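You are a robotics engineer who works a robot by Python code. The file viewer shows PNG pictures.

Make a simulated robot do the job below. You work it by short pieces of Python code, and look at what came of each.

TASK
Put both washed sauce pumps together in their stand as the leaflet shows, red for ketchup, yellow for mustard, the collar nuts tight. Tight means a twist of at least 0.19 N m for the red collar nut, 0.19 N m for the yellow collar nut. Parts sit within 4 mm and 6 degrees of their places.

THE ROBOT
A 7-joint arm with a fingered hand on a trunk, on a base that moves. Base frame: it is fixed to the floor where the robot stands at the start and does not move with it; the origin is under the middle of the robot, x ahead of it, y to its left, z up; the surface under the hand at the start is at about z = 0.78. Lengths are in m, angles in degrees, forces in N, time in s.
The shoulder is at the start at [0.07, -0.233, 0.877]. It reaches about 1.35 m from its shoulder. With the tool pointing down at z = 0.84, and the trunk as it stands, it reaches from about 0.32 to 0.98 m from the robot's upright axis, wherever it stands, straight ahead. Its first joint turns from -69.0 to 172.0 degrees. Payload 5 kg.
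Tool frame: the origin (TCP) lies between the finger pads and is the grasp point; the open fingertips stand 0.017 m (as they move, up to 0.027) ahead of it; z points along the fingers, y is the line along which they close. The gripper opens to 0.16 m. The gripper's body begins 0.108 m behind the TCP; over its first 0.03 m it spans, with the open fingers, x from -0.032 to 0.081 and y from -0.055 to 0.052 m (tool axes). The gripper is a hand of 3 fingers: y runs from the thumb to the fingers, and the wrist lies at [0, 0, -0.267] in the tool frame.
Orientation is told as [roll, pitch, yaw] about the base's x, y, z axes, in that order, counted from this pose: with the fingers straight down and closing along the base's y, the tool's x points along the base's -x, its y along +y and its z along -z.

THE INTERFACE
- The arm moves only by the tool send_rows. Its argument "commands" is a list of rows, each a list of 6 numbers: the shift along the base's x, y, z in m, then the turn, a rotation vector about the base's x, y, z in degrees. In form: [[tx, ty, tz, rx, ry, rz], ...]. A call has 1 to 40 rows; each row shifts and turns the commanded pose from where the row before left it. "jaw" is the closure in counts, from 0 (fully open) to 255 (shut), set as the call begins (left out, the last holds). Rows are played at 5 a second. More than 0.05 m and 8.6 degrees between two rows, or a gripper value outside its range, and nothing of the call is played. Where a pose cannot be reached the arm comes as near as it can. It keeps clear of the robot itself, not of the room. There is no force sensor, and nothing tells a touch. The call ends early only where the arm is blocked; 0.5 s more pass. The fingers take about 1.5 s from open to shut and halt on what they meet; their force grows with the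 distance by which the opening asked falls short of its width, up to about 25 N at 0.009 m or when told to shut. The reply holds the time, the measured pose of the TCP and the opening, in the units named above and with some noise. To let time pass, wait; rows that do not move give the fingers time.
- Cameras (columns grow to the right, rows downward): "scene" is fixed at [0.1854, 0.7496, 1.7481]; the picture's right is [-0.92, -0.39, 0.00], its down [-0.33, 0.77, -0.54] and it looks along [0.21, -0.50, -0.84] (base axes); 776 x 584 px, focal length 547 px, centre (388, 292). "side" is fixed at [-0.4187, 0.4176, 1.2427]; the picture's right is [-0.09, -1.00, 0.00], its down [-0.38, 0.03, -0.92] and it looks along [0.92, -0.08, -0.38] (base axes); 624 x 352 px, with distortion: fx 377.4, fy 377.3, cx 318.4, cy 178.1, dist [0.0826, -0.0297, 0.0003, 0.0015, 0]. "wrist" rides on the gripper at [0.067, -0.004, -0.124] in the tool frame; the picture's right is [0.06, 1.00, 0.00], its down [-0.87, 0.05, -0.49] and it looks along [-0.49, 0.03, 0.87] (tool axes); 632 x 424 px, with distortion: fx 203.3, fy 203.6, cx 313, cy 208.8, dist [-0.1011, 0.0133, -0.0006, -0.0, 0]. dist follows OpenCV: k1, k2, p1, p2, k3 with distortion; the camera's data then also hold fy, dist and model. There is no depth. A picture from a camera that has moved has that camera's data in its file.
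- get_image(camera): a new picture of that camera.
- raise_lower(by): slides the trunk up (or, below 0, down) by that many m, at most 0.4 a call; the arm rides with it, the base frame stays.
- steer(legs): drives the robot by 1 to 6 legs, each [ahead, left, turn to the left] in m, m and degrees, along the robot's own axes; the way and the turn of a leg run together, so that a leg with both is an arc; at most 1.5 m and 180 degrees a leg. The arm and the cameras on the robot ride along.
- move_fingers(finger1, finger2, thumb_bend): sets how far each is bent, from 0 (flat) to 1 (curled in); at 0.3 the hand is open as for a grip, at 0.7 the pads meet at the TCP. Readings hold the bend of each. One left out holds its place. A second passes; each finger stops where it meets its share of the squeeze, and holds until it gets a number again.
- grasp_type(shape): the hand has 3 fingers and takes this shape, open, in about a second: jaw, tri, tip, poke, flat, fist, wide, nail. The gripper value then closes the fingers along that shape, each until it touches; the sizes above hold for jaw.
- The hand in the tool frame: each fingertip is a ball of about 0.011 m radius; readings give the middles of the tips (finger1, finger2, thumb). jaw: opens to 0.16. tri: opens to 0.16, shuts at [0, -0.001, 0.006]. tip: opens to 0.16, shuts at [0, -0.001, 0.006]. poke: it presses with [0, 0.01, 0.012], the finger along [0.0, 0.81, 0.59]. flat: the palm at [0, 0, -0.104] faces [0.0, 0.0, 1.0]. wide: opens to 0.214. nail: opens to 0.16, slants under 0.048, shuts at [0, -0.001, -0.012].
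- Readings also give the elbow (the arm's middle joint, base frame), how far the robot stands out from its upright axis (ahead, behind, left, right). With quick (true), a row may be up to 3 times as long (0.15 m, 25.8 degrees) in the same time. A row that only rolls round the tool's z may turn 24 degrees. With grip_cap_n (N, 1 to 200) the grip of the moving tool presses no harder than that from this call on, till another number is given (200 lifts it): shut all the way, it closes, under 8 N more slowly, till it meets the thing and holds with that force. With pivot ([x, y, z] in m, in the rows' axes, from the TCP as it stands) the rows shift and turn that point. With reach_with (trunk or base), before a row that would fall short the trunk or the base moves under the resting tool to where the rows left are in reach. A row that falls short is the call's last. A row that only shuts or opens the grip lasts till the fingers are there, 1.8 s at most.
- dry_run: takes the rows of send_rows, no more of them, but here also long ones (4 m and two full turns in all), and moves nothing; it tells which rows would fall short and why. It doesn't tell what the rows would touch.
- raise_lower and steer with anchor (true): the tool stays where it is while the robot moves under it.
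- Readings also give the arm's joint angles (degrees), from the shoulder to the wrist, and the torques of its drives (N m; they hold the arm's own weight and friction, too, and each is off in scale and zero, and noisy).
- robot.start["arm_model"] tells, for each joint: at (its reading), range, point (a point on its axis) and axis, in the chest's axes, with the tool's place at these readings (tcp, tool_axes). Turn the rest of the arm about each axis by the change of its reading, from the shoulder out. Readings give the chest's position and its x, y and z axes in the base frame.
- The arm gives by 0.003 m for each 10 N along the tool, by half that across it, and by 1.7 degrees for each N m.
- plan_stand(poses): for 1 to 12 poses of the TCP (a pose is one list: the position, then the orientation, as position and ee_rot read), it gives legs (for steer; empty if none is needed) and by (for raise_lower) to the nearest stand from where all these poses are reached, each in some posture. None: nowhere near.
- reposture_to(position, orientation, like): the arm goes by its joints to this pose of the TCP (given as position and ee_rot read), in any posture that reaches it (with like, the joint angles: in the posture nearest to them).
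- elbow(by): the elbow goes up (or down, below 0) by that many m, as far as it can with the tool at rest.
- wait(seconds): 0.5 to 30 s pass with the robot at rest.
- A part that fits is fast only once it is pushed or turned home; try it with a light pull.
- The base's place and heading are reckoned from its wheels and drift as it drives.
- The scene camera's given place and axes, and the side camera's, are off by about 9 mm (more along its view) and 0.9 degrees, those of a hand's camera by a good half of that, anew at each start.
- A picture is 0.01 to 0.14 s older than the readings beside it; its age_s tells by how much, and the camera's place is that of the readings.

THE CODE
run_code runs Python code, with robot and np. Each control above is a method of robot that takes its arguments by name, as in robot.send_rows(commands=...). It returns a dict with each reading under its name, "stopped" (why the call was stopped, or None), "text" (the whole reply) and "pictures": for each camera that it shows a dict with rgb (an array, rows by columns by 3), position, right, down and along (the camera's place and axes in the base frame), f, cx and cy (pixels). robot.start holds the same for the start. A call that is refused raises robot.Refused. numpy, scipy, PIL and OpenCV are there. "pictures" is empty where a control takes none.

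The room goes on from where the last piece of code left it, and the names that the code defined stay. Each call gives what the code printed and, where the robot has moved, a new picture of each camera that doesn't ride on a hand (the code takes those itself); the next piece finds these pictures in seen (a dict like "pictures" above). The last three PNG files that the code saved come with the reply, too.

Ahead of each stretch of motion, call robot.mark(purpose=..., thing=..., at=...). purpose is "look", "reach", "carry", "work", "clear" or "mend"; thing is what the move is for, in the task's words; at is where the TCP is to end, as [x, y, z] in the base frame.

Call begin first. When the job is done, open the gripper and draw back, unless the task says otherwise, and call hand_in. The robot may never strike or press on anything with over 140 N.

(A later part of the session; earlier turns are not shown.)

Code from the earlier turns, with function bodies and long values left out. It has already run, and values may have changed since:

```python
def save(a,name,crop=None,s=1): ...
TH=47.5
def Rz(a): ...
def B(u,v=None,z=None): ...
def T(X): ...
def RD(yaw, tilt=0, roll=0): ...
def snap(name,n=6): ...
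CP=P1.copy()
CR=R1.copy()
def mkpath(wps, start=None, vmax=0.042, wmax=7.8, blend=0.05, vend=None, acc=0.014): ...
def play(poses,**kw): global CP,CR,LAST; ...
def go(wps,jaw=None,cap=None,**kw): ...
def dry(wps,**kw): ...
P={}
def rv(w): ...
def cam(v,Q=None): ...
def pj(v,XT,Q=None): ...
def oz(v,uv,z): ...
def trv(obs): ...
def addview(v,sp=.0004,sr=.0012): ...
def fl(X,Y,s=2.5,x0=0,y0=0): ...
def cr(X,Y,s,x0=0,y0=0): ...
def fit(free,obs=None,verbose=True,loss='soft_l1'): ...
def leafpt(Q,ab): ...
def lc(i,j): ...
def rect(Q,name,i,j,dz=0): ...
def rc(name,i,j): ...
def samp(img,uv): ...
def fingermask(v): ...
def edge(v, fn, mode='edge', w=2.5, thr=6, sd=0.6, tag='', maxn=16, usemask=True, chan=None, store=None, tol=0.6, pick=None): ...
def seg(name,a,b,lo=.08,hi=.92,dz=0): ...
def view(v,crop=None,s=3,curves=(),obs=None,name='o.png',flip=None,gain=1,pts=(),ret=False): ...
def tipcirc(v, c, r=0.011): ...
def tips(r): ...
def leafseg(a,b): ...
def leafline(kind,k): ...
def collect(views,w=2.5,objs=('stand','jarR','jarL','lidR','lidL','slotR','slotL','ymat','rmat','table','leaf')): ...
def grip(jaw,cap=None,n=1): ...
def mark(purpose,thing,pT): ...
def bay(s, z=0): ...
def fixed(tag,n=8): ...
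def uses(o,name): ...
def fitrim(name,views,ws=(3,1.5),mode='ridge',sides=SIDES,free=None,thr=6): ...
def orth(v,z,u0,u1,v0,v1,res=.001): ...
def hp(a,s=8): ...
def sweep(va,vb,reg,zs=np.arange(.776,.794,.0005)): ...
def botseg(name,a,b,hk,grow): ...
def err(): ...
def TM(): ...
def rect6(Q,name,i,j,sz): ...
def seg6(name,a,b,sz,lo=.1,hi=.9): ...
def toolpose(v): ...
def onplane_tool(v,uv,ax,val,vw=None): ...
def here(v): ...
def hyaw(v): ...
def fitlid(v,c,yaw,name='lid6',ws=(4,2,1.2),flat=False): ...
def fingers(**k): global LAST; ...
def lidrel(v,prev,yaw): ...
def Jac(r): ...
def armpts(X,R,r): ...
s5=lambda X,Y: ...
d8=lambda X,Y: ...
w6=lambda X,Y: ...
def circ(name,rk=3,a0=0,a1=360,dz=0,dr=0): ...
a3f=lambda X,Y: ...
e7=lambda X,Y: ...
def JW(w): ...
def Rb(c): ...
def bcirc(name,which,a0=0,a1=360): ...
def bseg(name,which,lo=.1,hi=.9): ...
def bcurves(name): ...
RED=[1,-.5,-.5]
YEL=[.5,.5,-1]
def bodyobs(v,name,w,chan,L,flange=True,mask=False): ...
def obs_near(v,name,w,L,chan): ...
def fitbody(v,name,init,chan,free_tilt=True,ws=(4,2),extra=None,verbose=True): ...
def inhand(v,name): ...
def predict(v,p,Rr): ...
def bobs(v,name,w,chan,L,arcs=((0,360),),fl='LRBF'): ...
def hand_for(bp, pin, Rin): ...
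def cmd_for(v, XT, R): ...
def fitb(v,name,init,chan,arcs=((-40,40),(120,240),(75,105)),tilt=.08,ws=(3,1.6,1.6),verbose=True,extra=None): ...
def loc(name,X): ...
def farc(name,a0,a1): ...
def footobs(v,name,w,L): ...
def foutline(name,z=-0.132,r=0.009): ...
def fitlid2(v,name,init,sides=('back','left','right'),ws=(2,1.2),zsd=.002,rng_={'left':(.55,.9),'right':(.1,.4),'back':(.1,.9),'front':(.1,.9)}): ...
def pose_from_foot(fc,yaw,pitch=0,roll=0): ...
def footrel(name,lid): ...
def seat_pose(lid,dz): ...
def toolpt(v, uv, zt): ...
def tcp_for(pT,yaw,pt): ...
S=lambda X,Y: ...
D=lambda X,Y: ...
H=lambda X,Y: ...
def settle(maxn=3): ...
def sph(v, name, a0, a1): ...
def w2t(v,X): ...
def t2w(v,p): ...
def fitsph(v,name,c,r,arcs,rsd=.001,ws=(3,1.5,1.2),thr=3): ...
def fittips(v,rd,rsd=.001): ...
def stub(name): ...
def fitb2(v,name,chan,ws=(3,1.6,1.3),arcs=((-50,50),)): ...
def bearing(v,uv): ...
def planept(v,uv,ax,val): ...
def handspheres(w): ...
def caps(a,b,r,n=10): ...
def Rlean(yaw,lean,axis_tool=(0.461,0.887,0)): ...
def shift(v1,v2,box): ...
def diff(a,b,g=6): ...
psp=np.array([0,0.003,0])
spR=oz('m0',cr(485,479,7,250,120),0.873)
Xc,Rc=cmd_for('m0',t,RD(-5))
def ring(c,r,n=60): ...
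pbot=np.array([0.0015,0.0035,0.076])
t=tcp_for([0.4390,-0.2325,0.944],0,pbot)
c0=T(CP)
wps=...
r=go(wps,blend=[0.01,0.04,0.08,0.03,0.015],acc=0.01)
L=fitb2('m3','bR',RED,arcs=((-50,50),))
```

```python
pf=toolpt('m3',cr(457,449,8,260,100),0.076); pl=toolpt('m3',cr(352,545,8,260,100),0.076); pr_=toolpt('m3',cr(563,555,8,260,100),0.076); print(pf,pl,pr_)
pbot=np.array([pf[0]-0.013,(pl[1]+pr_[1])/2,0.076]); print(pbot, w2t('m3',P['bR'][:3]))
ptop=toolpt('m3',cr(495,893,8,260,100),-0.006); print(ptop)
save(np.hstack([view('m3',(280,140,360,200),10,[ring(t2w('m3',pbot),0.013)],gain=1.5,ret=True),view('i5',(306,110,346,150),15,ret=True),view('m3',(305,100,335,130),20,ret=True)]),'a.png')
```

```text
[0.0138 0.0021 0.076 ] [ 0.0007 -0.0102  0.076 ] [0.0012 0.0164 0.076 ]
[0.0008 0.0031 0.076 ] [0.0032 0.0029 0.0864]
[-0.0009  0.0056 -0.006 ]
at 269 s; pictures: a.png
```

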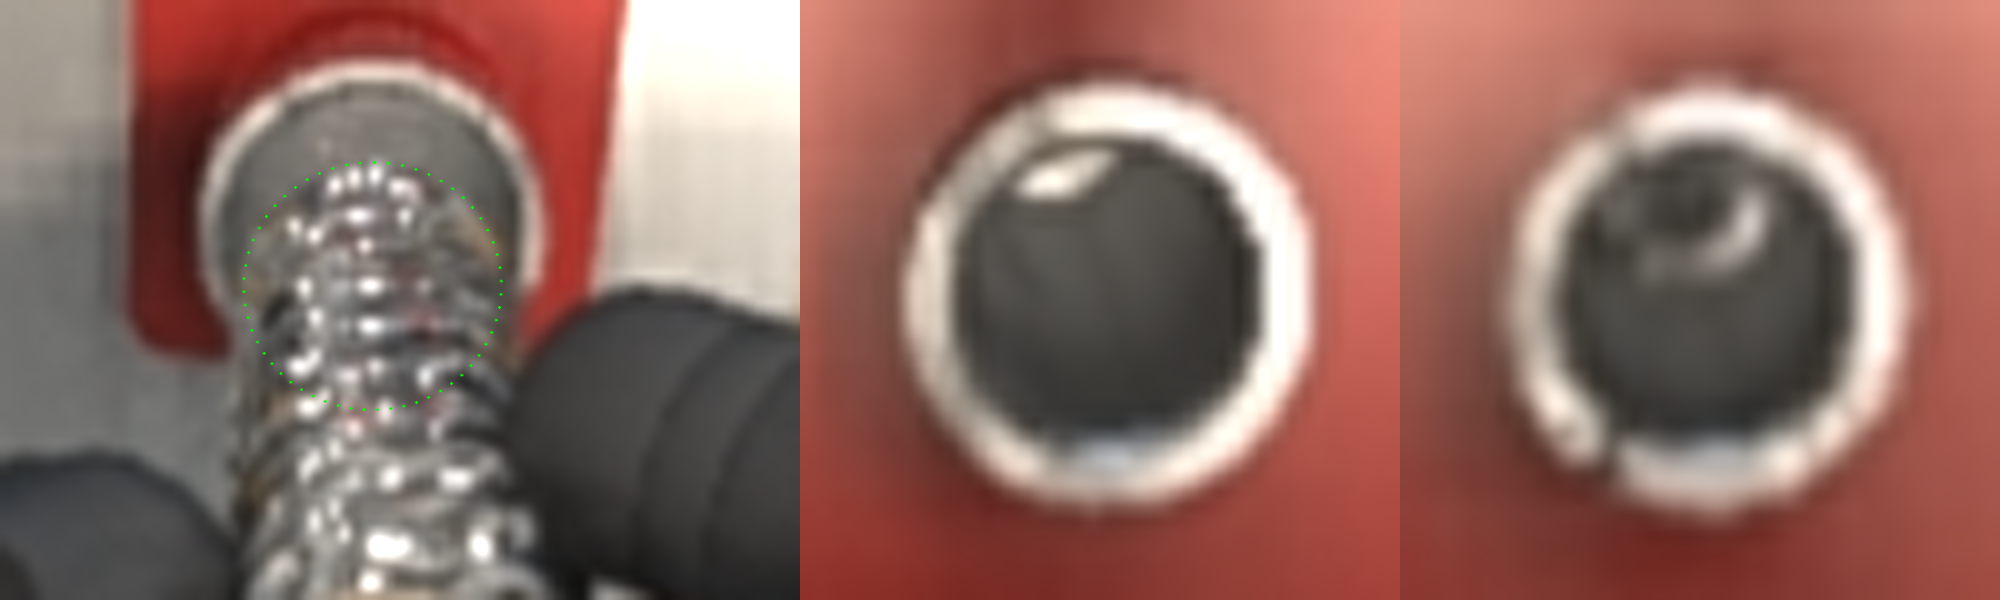

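```python
def upright(R,ax):
    # least turn of the tool R that makes the tool-frame axis ax point straight down
    a=R@(ax/np.linalg.norm(ax)); d=np.array([0,0,-1.]); w=np.cross(a,d); return rv(w/np.linalg.norm(w)*np.arcsin(np.linalg.norm(w)))@R
def put(v,ptool,pT,R): return cmd_for(v,np.array(pT)-Rz(-TH)@R@ptool,R)
Ru=upright(RD(0),pbot-ptop); n=P['bR'][:3].copy()
X1,R1=put('m3',pbot,n+[0,0,0.005],Ru); X2,_=put('m3',pbot,n+[0,0,-0.008],Ru); X3,_=put('m3',pbot,n+[0,0,-0.056],Ru); print(T(X1)-T(CP),T(X3))
r=go([(X1,R1,0.003),(X2,R1,0.004)],blend=0.002,wmax=1.5)
snap('m4'); L=fitb2('m4','bR',RED,arcs=((-50,50),))
view('m4',(260,100,380,240),8,bcurves('bR')+[ring(t2w('m4',pbot),0.013),ring(t2w('m4',ptop),0.013)],obs=L,name='a.png',gain=1.2)
```

```text
[-0.0037 -0.0026 -0.0056] [ 0.4368 -0.2386  0.9534]
t 270.7 T [ 0.4378 -0.2396  1.002 ] err mm [ 1.  -0.9  0.6] rot err [-0.  -0.   0.1] w 0.0169 bend [0.65, 0.66, 0.66] stop None
   q [122.2, 41.4, -117.5, 134.9, -67.9, 12.1, 79.1] tq [27.48, -11.22, 21.23, -5.72, 0.04, 0.22, 0.19]
bR [ 0.4401 -0.233   0.9334] 179.75 rms 0.21 8 neck tool [0.0012 0.0055 0.0682] stub tool [0.0481 0.0054 0.0838]
at 271 s; pictures: scene, side, a.png
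```

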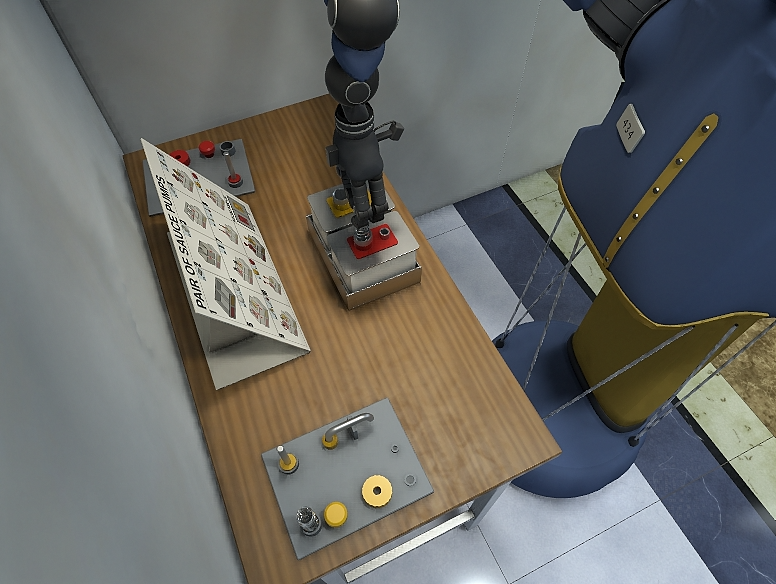

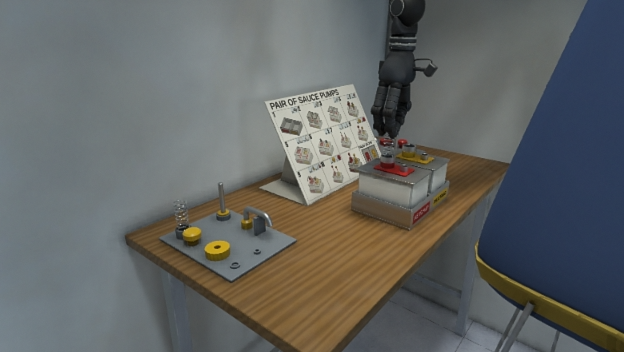

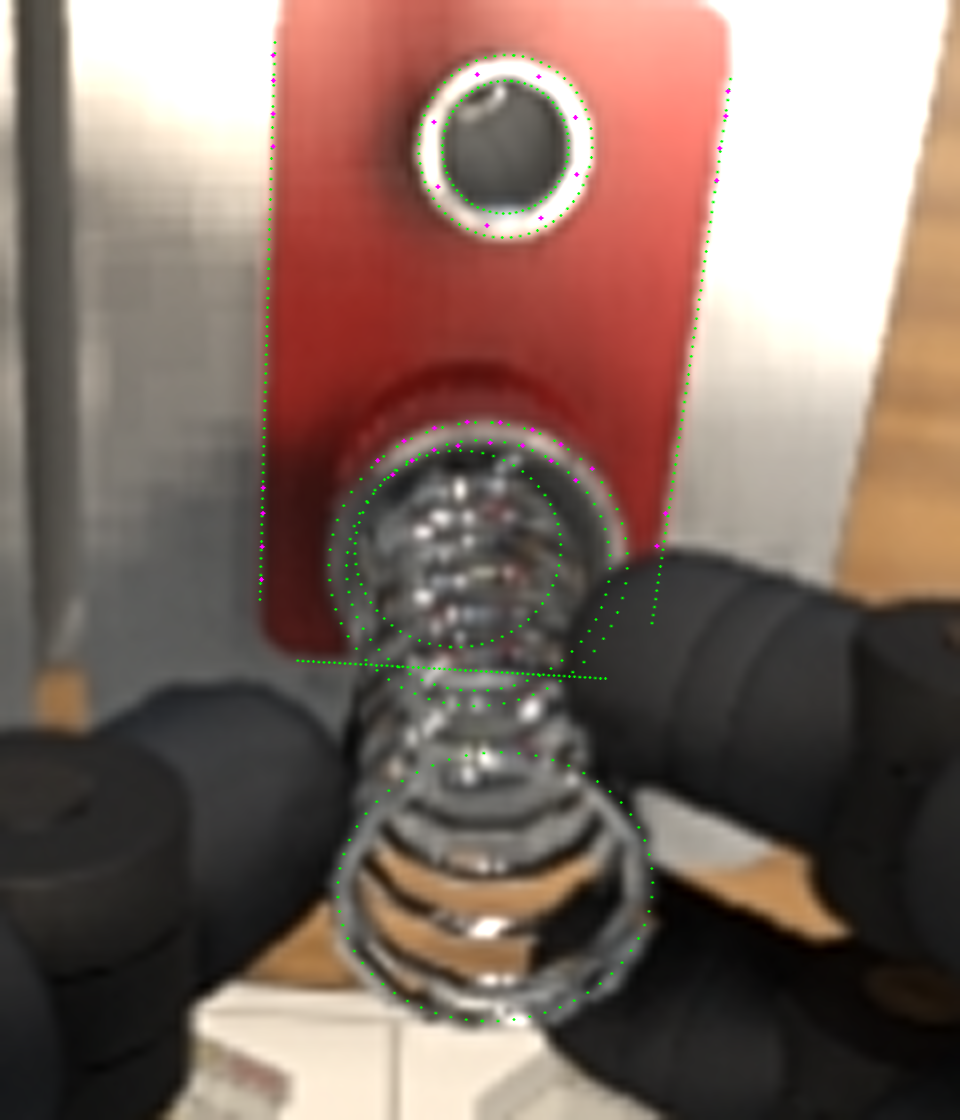

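```python
n=P['bR'][:3].copy(); X3,R3_=put('m4',pbot,n+[0,0,-0.0555],Ru); print(T(X3)-T(CP))
Xm=X3.copy(); Xm[2]=CP[2]-0.008
r=go([(Xm,R3_,0.006),(X3,R3_,0.012)],blend=0.004)
snap('m5')
ims=[view('m5',(260,100,380,240),7,bcurves('bR')+[ring(t2w('m5',ptop),0.013)],gain=1.3,ret=True)]
if err()[2]<0.0025:
    mark('clear','spring',T(CP)+[0,0,0.04])
    r=grip(JW(0.036)); snap('m6'); ims.append(view('m6',(260,100,380,240),7,bcurves('bR'),gain=1.3,ret=True))
save(np.hstack(ims),'a.png')
```

```text
[-0.0005  0.0022 -0.0476]
t 272.3 T [ 0.4382 -0.2371  0.9533] err mm [ 2.  -0.6 -0.5] rot err [ 0.2 -0.  -0.1] w 0.0169 bend [0.65, 0.66, 0.66] stop None
   q [117.8, 40.4, -119.5, 134.7, -66.2, 6.6, 79.7] tq [27.68, -10.01, 21.41, -2.66, 0.34, 0.33, 0.26]
t 273.5 T [ 0.438  -0.2369  0.9538] err mm [ 1.8 -0.4 -0. ] rot err [ 0.2 -0.  -0.1] w 0.0345 bend [0.61, 0.61, 0.62] stop None
   q [117.8, 40.5, -119.4, 134.8, -66.1, 6.6, 79.7] tq [27.25, -9.81, 21.25, -3.38, 0.11, 0.29, 0.24]
   tips [[0.0153, 0.0285, 0.0063], [-0.0148, 0.0276, 0.0051], [-0.0001, -0.0294, 0.0041]]
at 274 s; pictures: scene, side, a.png
```

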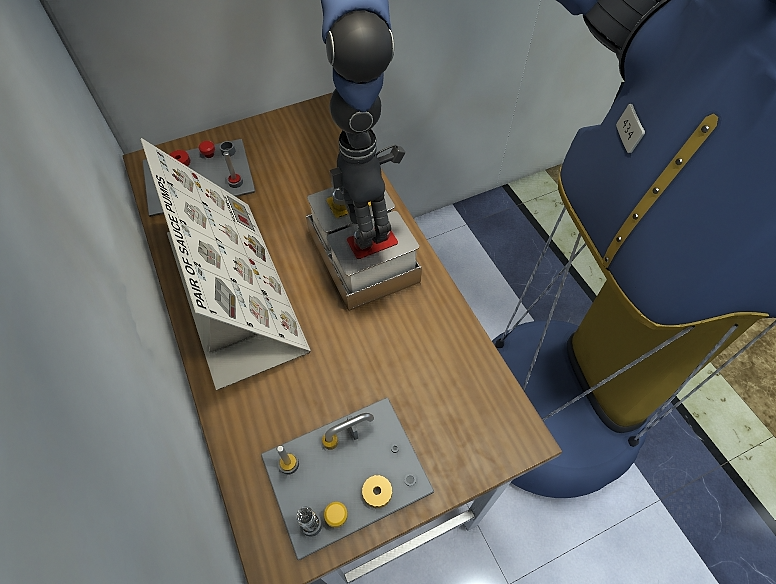

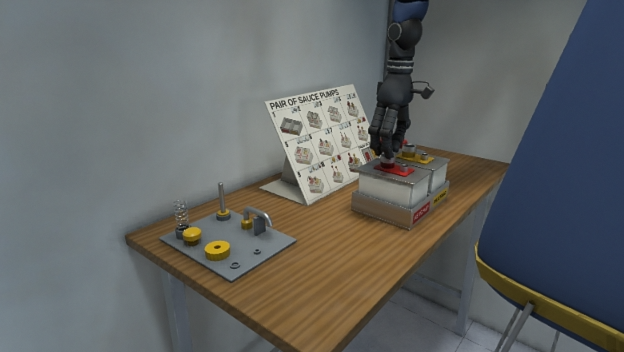

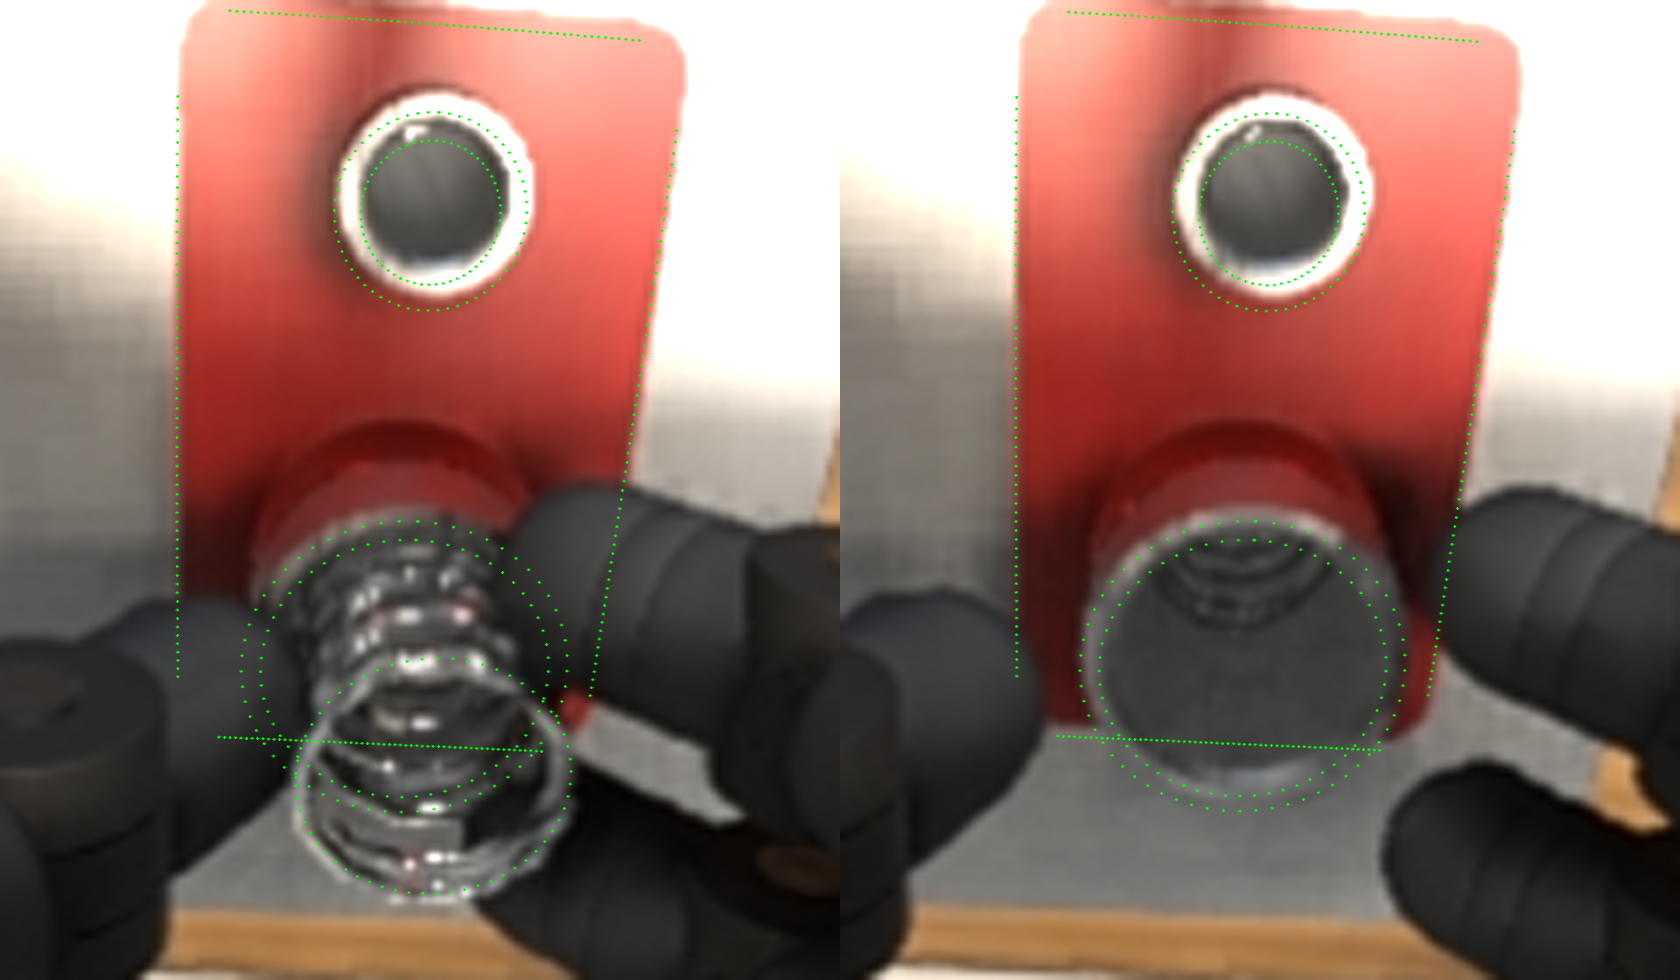

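```python
spY=np.array([0.7243,0.1781,0.8725]); psp=np.array([-0.0005,0.0042,0])
h=tcp_for(spY,0,psp); h[2]=0.90; c0=T(CP)
mark('reach','spring',[h[0],h[1],0.8665])
wps=[(B(c0+[0,0,0.025]),RD(0),0.03),(B([0.56,0.02,0.975]),RD(0)),(B([h[0],h[1],0.95]),RD(0)),(B(h),RD(0),0.025)]
r=go(wps,blend=[0.02,0.08,0.03])
snap('m7')
view('m7',(250,120,390,250),7,[ring(spY,0.013),ring([spY[0],spY[1],0.807],0.0175)],name='a.png',gain=1.3)
```

```text
t 277.9 T [0.7253 0.1739 0.9014] err mm [ 1.5 -0.   1.4] rot err [ 0.   0.  -0.2] w 0.0353 bend [0.61, 0.61, 0.61] stop None
   q [106.2, -11.2, -116.6, 75.6, -64.7, 22.3, 77.3] tq [37.31, 11.27, 22.32, -8.87, 0.12, 0.28, 0.16]
at 278 s; pictures: scene, side, a.png
```

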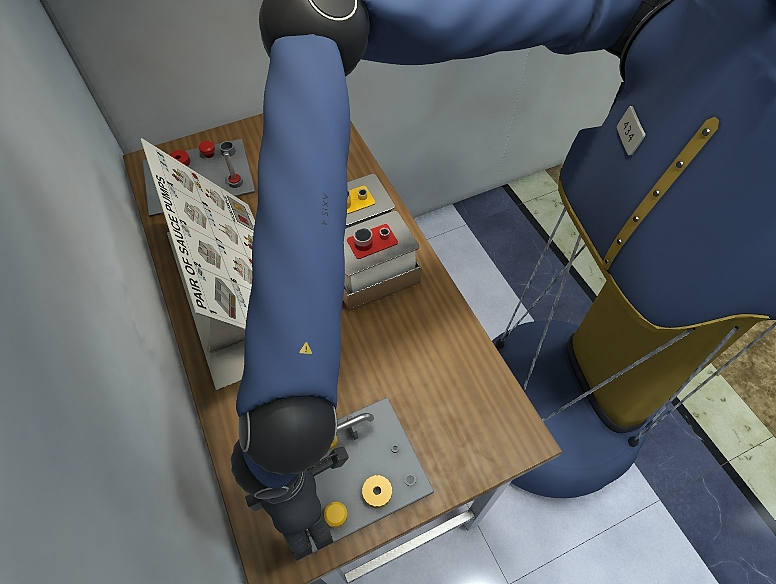

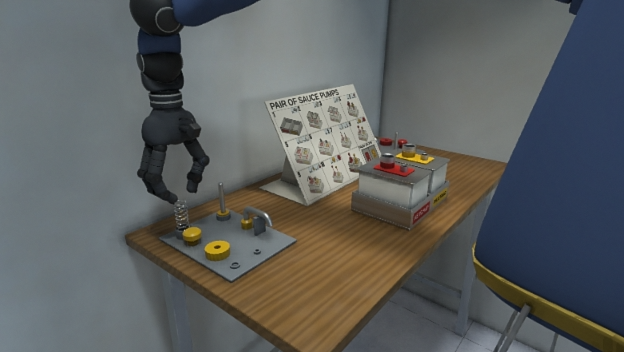

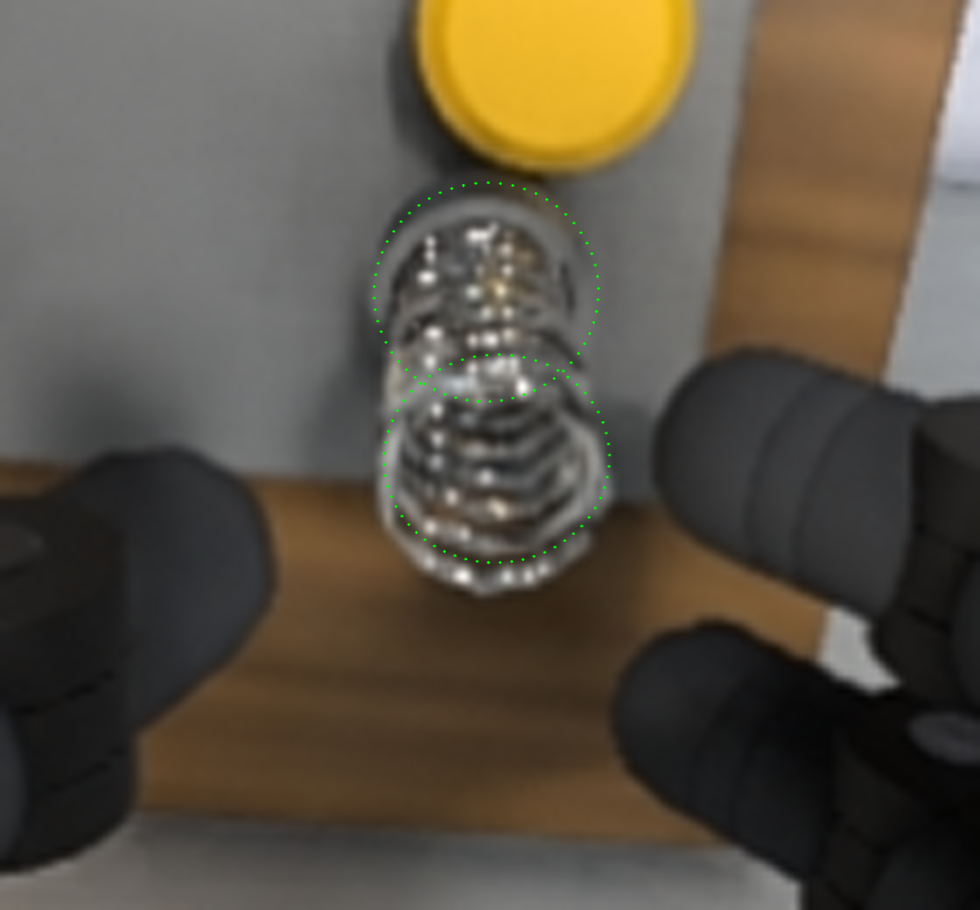

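```python
spY=oz('m7',cr(493,484,7,250,120),0.873); print(spY, oz('m7',cr(484,305,7,250,120),0.807))
t=tcp_for(spY,0,psp); t[2]=0.8665
Xc,Rc=cmd_for('m7',t,RD(0)); Xc=Xc+B([0,0.0005,0]); print(T(Xc)-T(CP))
r=go([(Xc+[0,0,0.024],Rc,0.008),(Xc,Rc,0.012)],blend=0.004)
snap('m8'); print(here('m8'),w2t('m8',spY))
ims=[view('m8',(260,130,380,250),7,[ring(spY,0.013)],gain=1.4,ret=True)]
if np.linalg.norm((w2t('m8',spY)-psp)[:2])<0.003:
    r=grip(255,7); settle(); snap('m9'); ims.append(view('m9',(260,130,380,250),7,[ring(spY,0.013)],gain=1.4,ret=True))
save(np.hstack(ims),'a.png')
```

```text
[0.7269 0.1779 0.873 ] [0.7259 0.1779 0.807 ]
[ 0.0002  0.0017 -0.036 ]
t 279.1 T [0.7251 0.1761 0.8632] err mm [ 1.1  0.5 -0.8] rot err [-0.1  0.1  0. ] w 0.0353 bend [0.61, 0.61, 0.61] stop None
   q [103.7, -12.0, -118.4, 74.5, -63.0, 20.9, 76.8] tq [37.79, 10.29, 22.29, -8.28, 0.08, 0.29, 0.28]
[0.7249 0.1751 0.8644] [-0.002   0.0028 -0.0086]
t 280.4 T [0.725  0.1763 0.8637] err mm [ 0.9  0.7 -0.3] rot err [-0.1  0.1  0. ] w 0.0179 bend [0.65, 0.65, 0.66] stop None
   q [103.8, -12.0, -118.3, 74.6, -63.0, 20.9, 76.9] tq [37.53, 9.17, 22.02, -8.29, 0.0, 0.31, 0.18]
   tips [[0.0155, 0.0219, 0.0058], [-0.0152, 0.0195, 0.0066], [-0.0002, -0.0196, 0.0041]]
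   settle 0.0172 [[0.0155, 0.0219, 0.0058], [-0.0153, 0.0199, 0.0074], [-0.0002, -0.0196, 0.0041]] [ 1.7 -0.4  1. ]
at 281 s; pictures: scene, side, a.png
```

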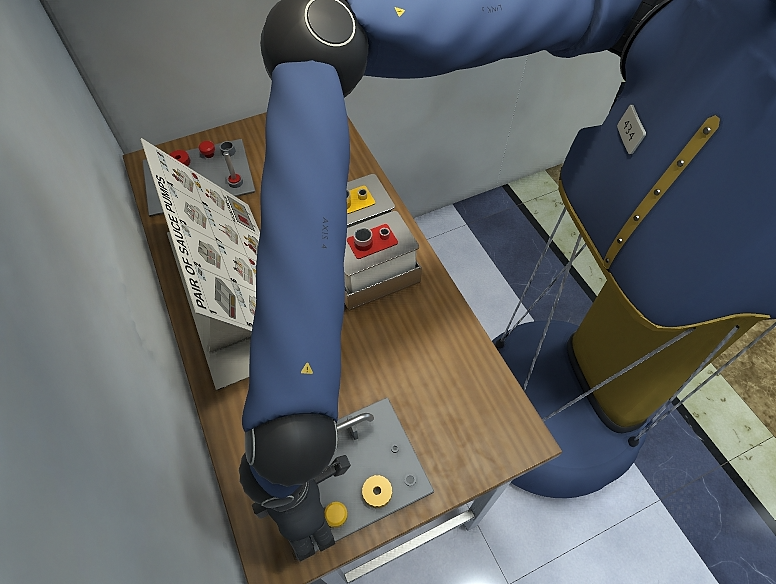

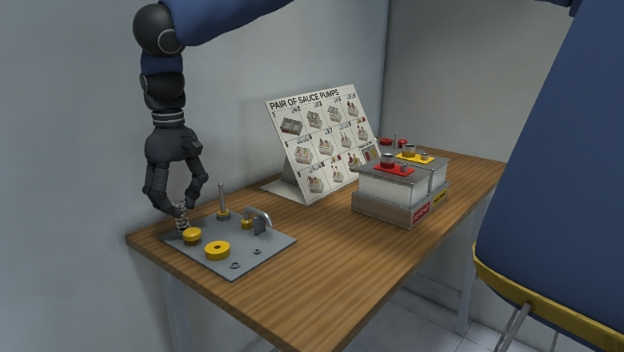

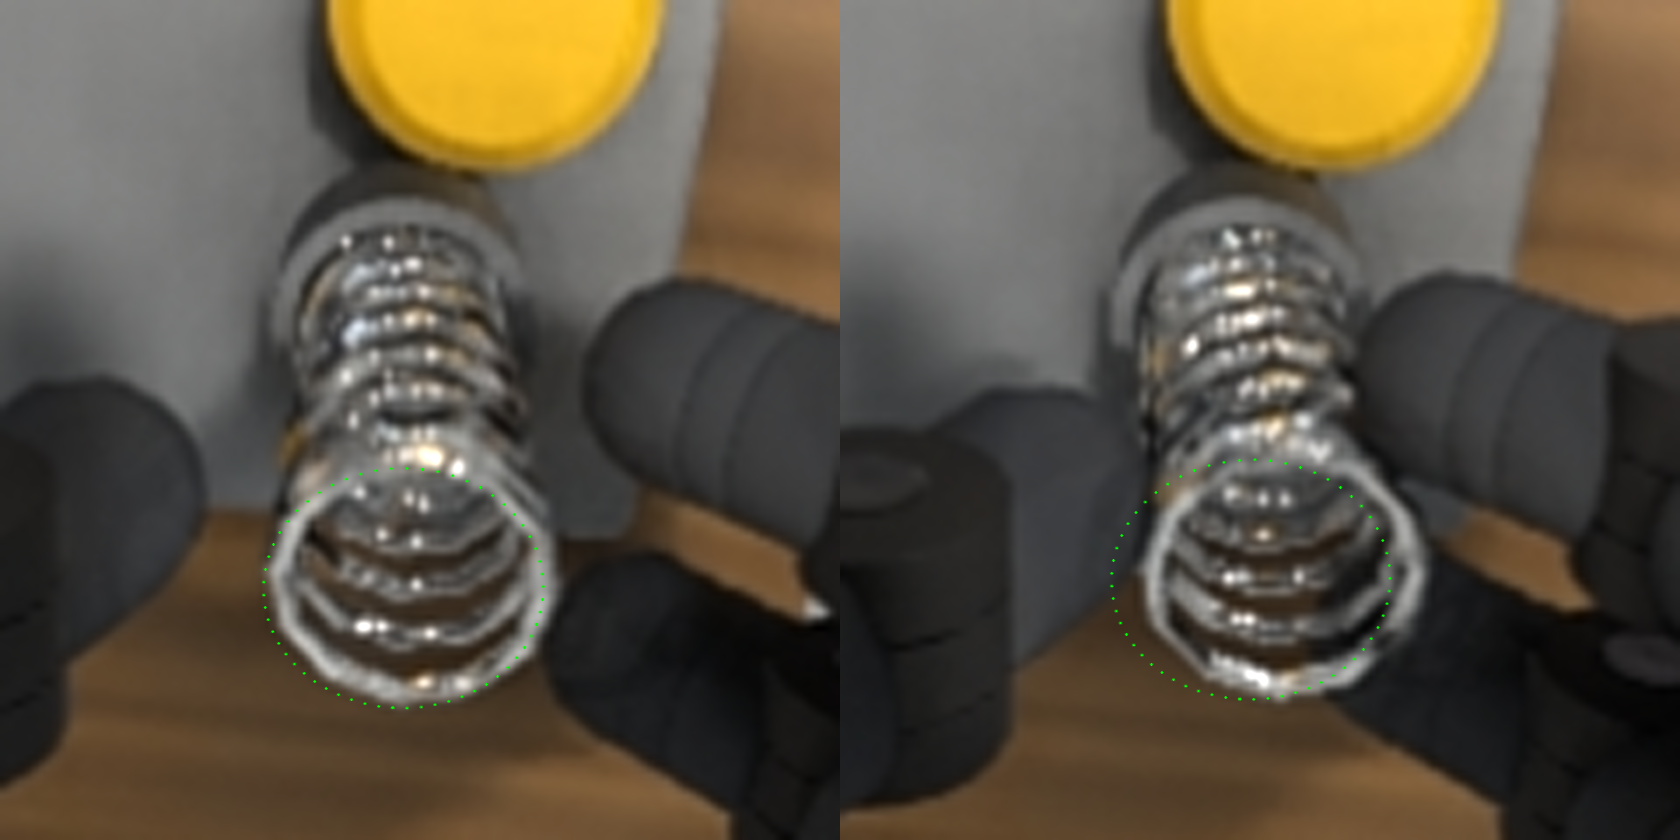

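```python
ptop=toolpt('m9',cr(445,572,7,260,130),-0.008); pbot=np.array([-0.0003,0.0032,0.074]); print(ptop)
Ru=upright(RD(0),pbot-ptop); n=np.array([0.4347,-0.3460,0.934])
t=n+[0,0,0.008]-Rz(-TH)@Ru@pbot-[0.001,0,0]; print(t); c0=T(CP)
mark('carry','spring',[t[0],t[1],0.954])
wps=[(B(c0+[0,0,0.03]),None,0.012),(B([c0[0],c0[1],0.99]),None,0.03),(B([0.54,-0.05,1.05]),Ru),(B([t[0]+0.003,t[1]+0.09,1.05]),Ru),(B([t[0],t[1],1.047]),Ru),(B(t),Ru,0.012)]
r=go(wps,blend=[0.01,0.04,0.08,0.04,0.015],acc=0.01); print(r['fingertips'])
snap('n0'); fixed('n0')
L=fitb2('n0','bY',YEL,arcs=((-50,50),))
view('n0',(260,100,380,240),8,bcurves('bY')+[ring(t2w('n0',pbot),0.013),ring(t2w('n0',ptop),0.013)],obs=L,name='a.png',gain=1.2)
view('n0',(280,90,360,200),10,name='b.png',gain=1.2)
```

```text
[ 0.0002  0.0066 -0.008 ]
[ 0.4339 -0.3522  1.0158]
t 287.0 T [ 0.4353 -0.3527  1.0193] err mm [ 1.4 -0.4  3.5] rot err [-0.2  0.  -0. ] w 0.0178 bend [0.65, 0.66, 0.66] stop None
   q [125.0, 53.4, -119.9, 131.2, -74.6, 15.6, 63.6] tq [24.4, -19.0, 22.88, -5.15, 0.01, 0.37, 0.27]
[[0.0156, 0.0216, 0.0062], [-0.0143, 0.0195, 0.0058], [-0.0002, -0.0196, 0.0041]]
bY [ 0.4349 -0.3472  0.9331] 179.56 rms 0.13 8 neck tool [-0.0004  0.004   0.0851] stub tool [0.0461 0.0038 0.1021]
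at 287 s; pictures: scene, side, a.png, b.png
```

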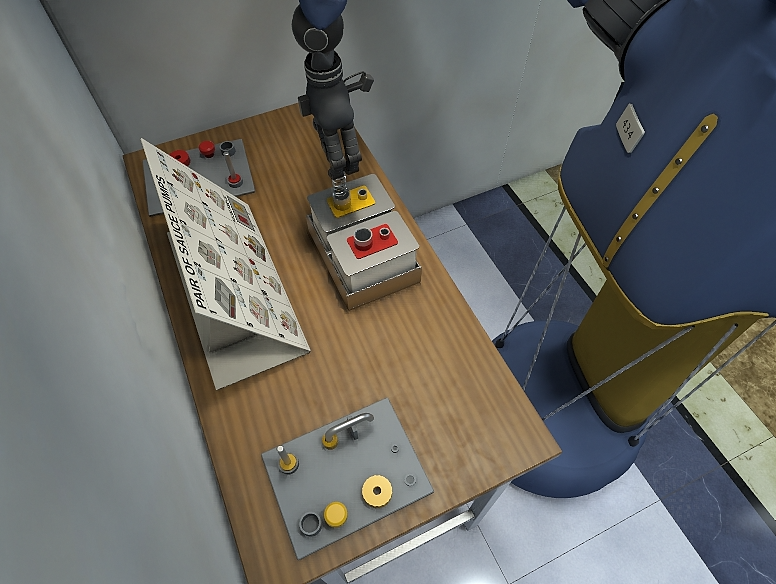

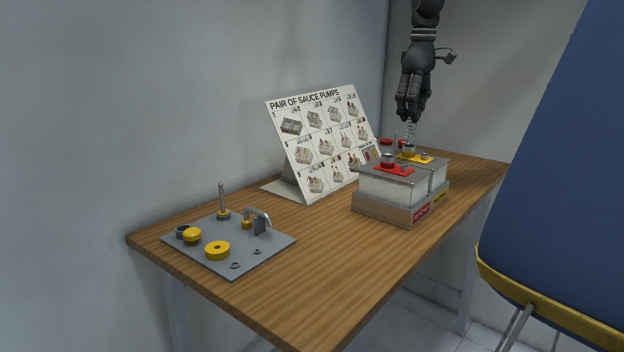

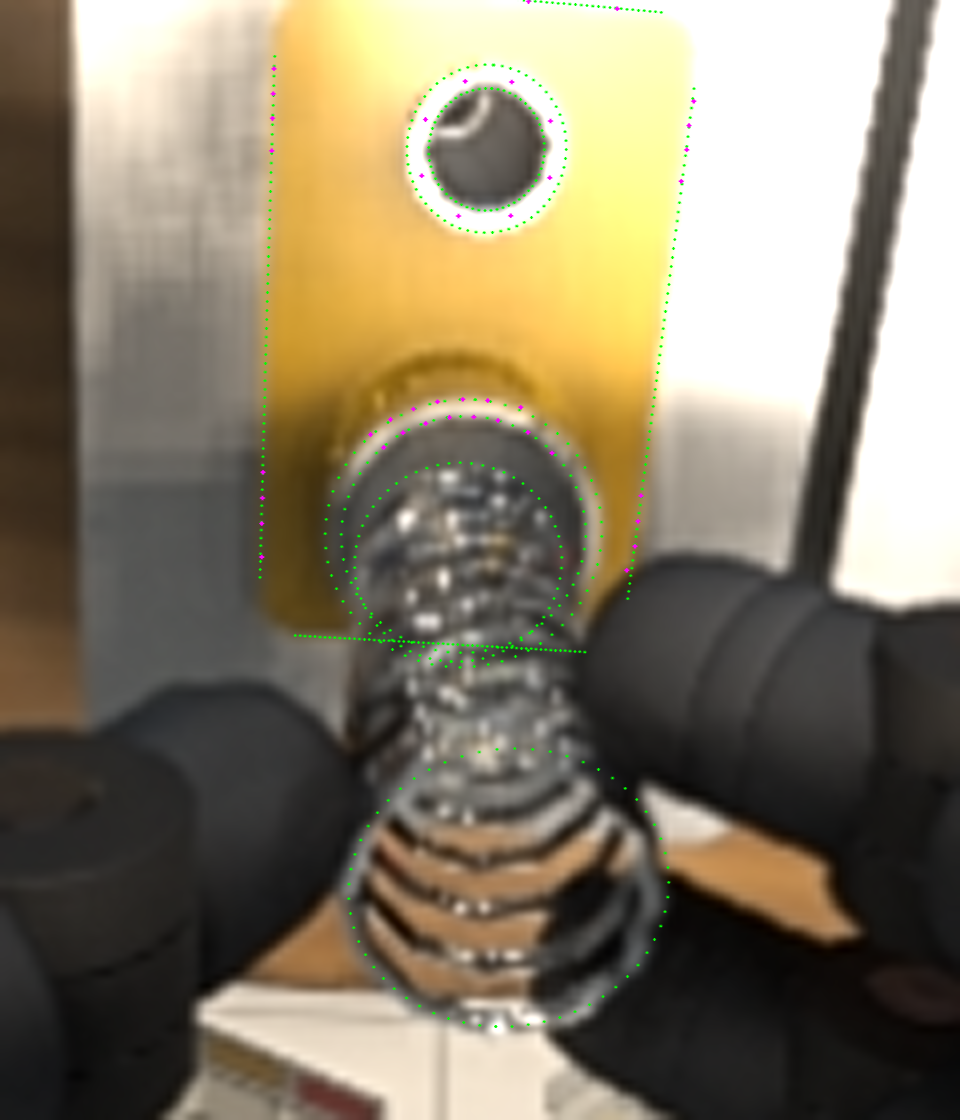

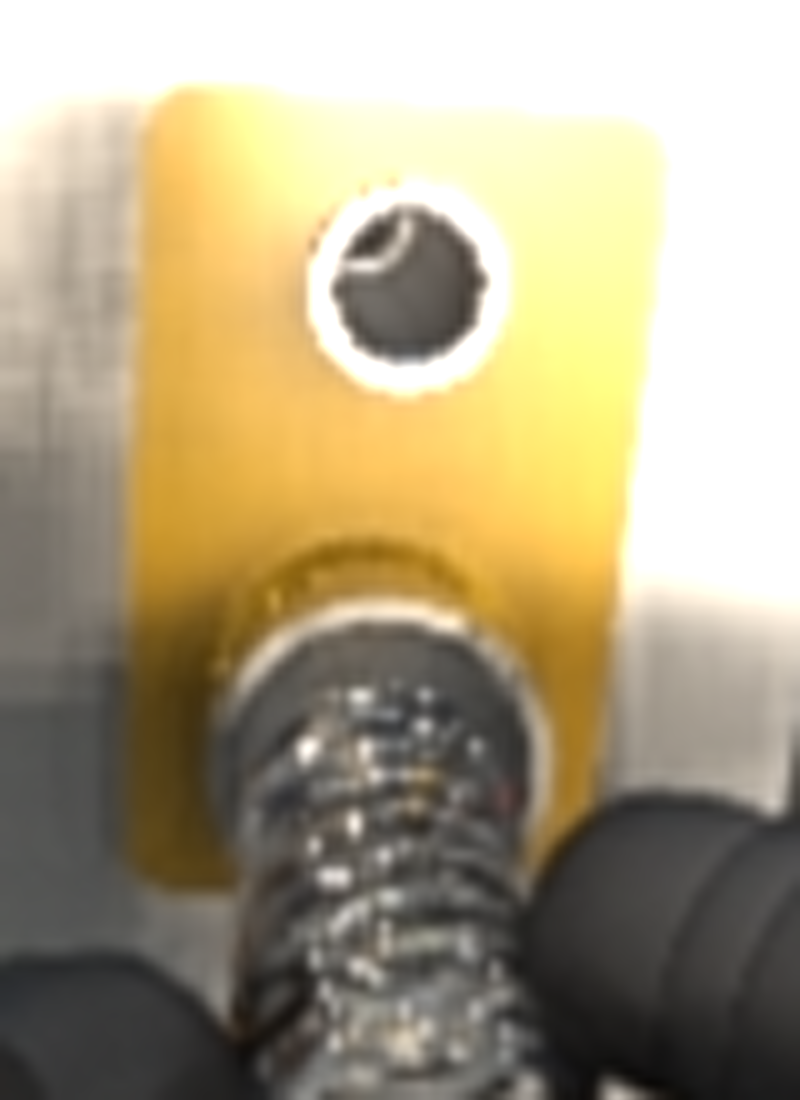

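```python
pbot=np.array([-0.0008,0.0032,0.074]); n=P['bY'][:3].copy()
X1,R1=put('n0',pbot,n+[0,0,0.004],Ru); X2,_=put('n0',pbot,n+[0,0,-0.008],Ru); X3,_=put('n0',pbot,n+[0,0,-0.052],Ru); print(T(X1)-T(CP),T(X3))
r=go([(X1,R1,0.004),(X2,R1,0.004)],blend=0.002)
snap('n1'); L=fitb2('n1','bY',YEL,arcs=((-50,50),))
ims=[view('n1',(260,100,380,240),5,bcurves('bY')+[ring(t2w('n1',ptop),0.013)],gain=1.2,ret=True)]
sh=shift('n0','n1',(303,200,345,232)); print(sh)
if np.abs(sh[0]).max()<1.2:
    n=P['bY'][:3].copy(); X3,R3_=put('n1',pbot,n+[0,0,-0.052],Ru); print(T(X3)-T(CP)); Xm=X3.copy(); Xm[2]=CP[2]-0.008
    r=go([(Xm,R3_,0.006),(X3,R3_,0.012)],blend=0.004)
    snap('n2'); ims.append(view('n2',(260,100,380,240),5,bcurves('bY')+[ring(t2w('n2',ptop),0.013)],gain=1.2,ret=True))
save(np.hstack(ims),'a.png')
```

```text
[-0.0006  0.0007 -0.0071] [ 0.4333 -0.3515  0.9527]
t 288.4 T [ 0.4313 -0.3511  0.9992] err mm [-2.   0.4  2.5] rot err [-0.   0.1  0. ] w 0.0179 bend [0.65, 0.66, 0.66] stop None
   q [123.2, 53.8, -120.2, 131.6, -73.6, 13.6, 63.6] tq [24.26, -18.35, 22.6, -4.37, 0.17, 0.34, 0.27]
bY [ 0.4366 -0.3473  0.9327] 179.7 rms 0.21 8 neck tool [-0.0021  0.0029  0.0659] stub tool [0.0444 0.0024 0.0827]
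(array([-0.24,  0.31]), 0.864)
[ 0.0016 -0.0005 -0.0439]
t 289.8 T [ 0.4351 -0.3511  0.9532] err mm [0.2 0.9 0.4] rot err [-0.1 -0.1 -0.1] w 0.0179 bend [0.65, 0.66, 0.66] stop None
   q [119.5, 53.1, -122.6, 131.0, -70.6, 8.8, 63.3] tq [25.48, -16.7, 23.18, -2.49, 0.39, 0.36, 0.2]
at 290 s; pictures: scene, side, a.png
```

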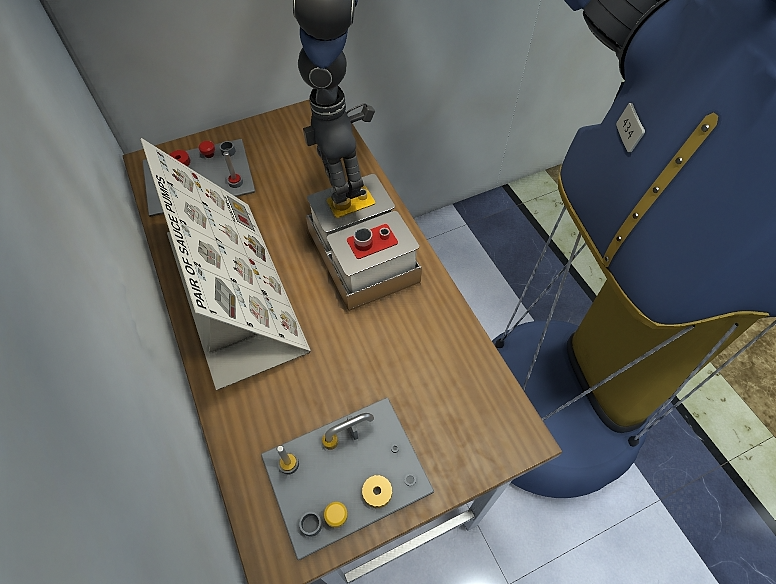

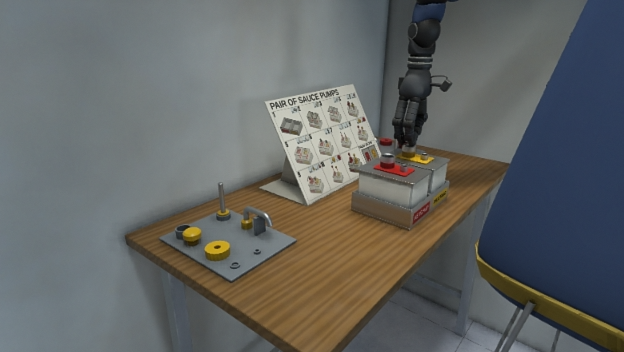

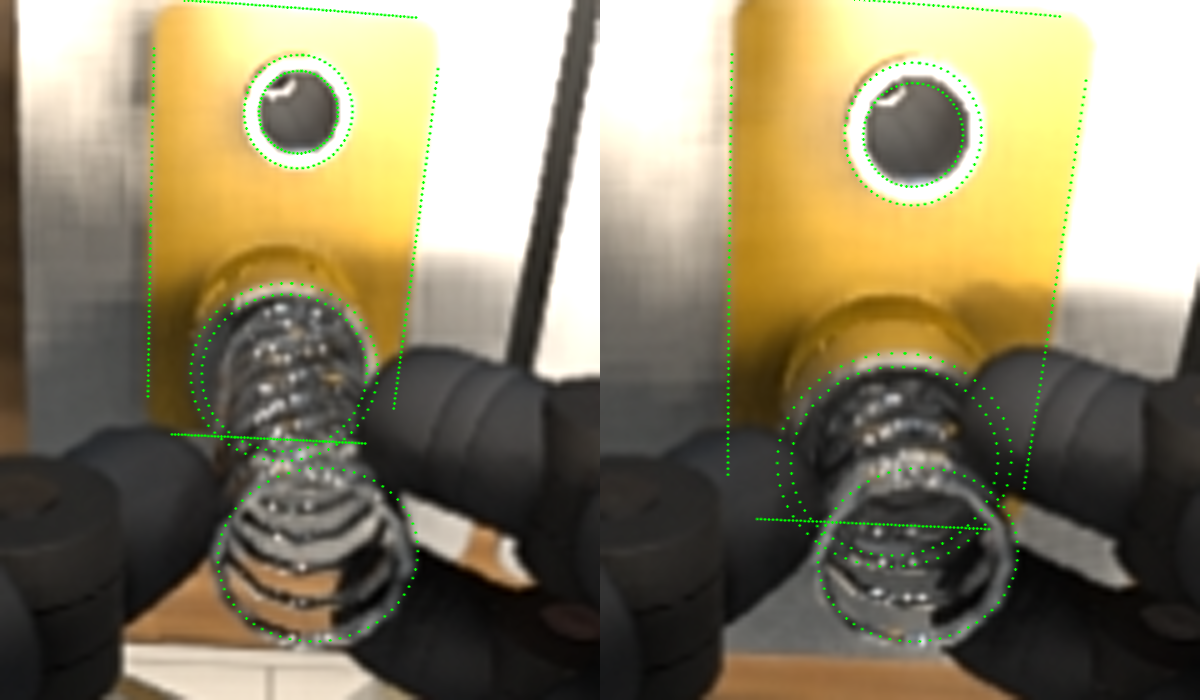

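```python
mark('clear','spring',T(CP)+[0,0,0.04])
r=grip(JW(0.030)); snap('n3')
rdR=np.array([0.6044,-0.620,0.882]); prod=np.array([0.0070,0.0007,0])
h=tcp_for(rdR,-5,prod); h[2]=0.91; c0=T(CP)
ims=[view('n3',(260,100,380,240),7,bcurves('bY'),gain=1.4,ret=True)]
mark('reach','red piston',[h[0],h[1],0.875])
wps=[(B(c0+[0,0,0.03]),RD(0),0.03),(B([0.53,-0.54,0.975]),RD(-3)),(B([h[0],h[1],0.955]),RD(-5)),(B(h),RD(-5),0.02)]
r=go(wps,blend=[0.02,0.06,0.03])
snap('n4')
ims.append(view('n4',(260,100,380,240),7,[ring(rdR,0.005),ring([rdR[0],rdR[1],0.803],0.014)],gain=1.4,ret=True))
save(np.hstack(ims),'a.png')
fixed('n4'); view('Dn4',(205,172,245,232),16,name='b.png',gain=1.4)
```

```text
t 290.8 T [ 0.4351 -0.3511  0.953 ] err mm [0.2 0.9 0.2] rot err [ 0.  -0.1  0. ] w 0.03 bend [0.62, 0.63, 0.63] stop None
   q [119.4, 53.2, -122.6, 131.0, -70.6, 8.7, 63.3] tq [25.22, -16.04, 22.4, -3.4, 0.16, 0.37, 0.16]
   tips [[0.0148, 0.026, 0.0065], [-0.0155, 0.025, 0.0054], [-0.0008, -0.027, 0.0046]]
t 293.6 T [ 0.6139 -0.6226  0.9091] err mm [ 2.6 -1.3 -0.9] rot err [ 0.   0.1 -0.2] w 0.0303 bend [0.63, 0.63, 0.63] stop None
   q [114.4, 52.4, -129.7, 90.2, -70.1, 14.3, 29.3] tq [31.99, -18.19, 25.89, -5.55, 0.03, 0.3, 0.26]
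at 294 s; pictures: scene, side, a.png, b.png
```

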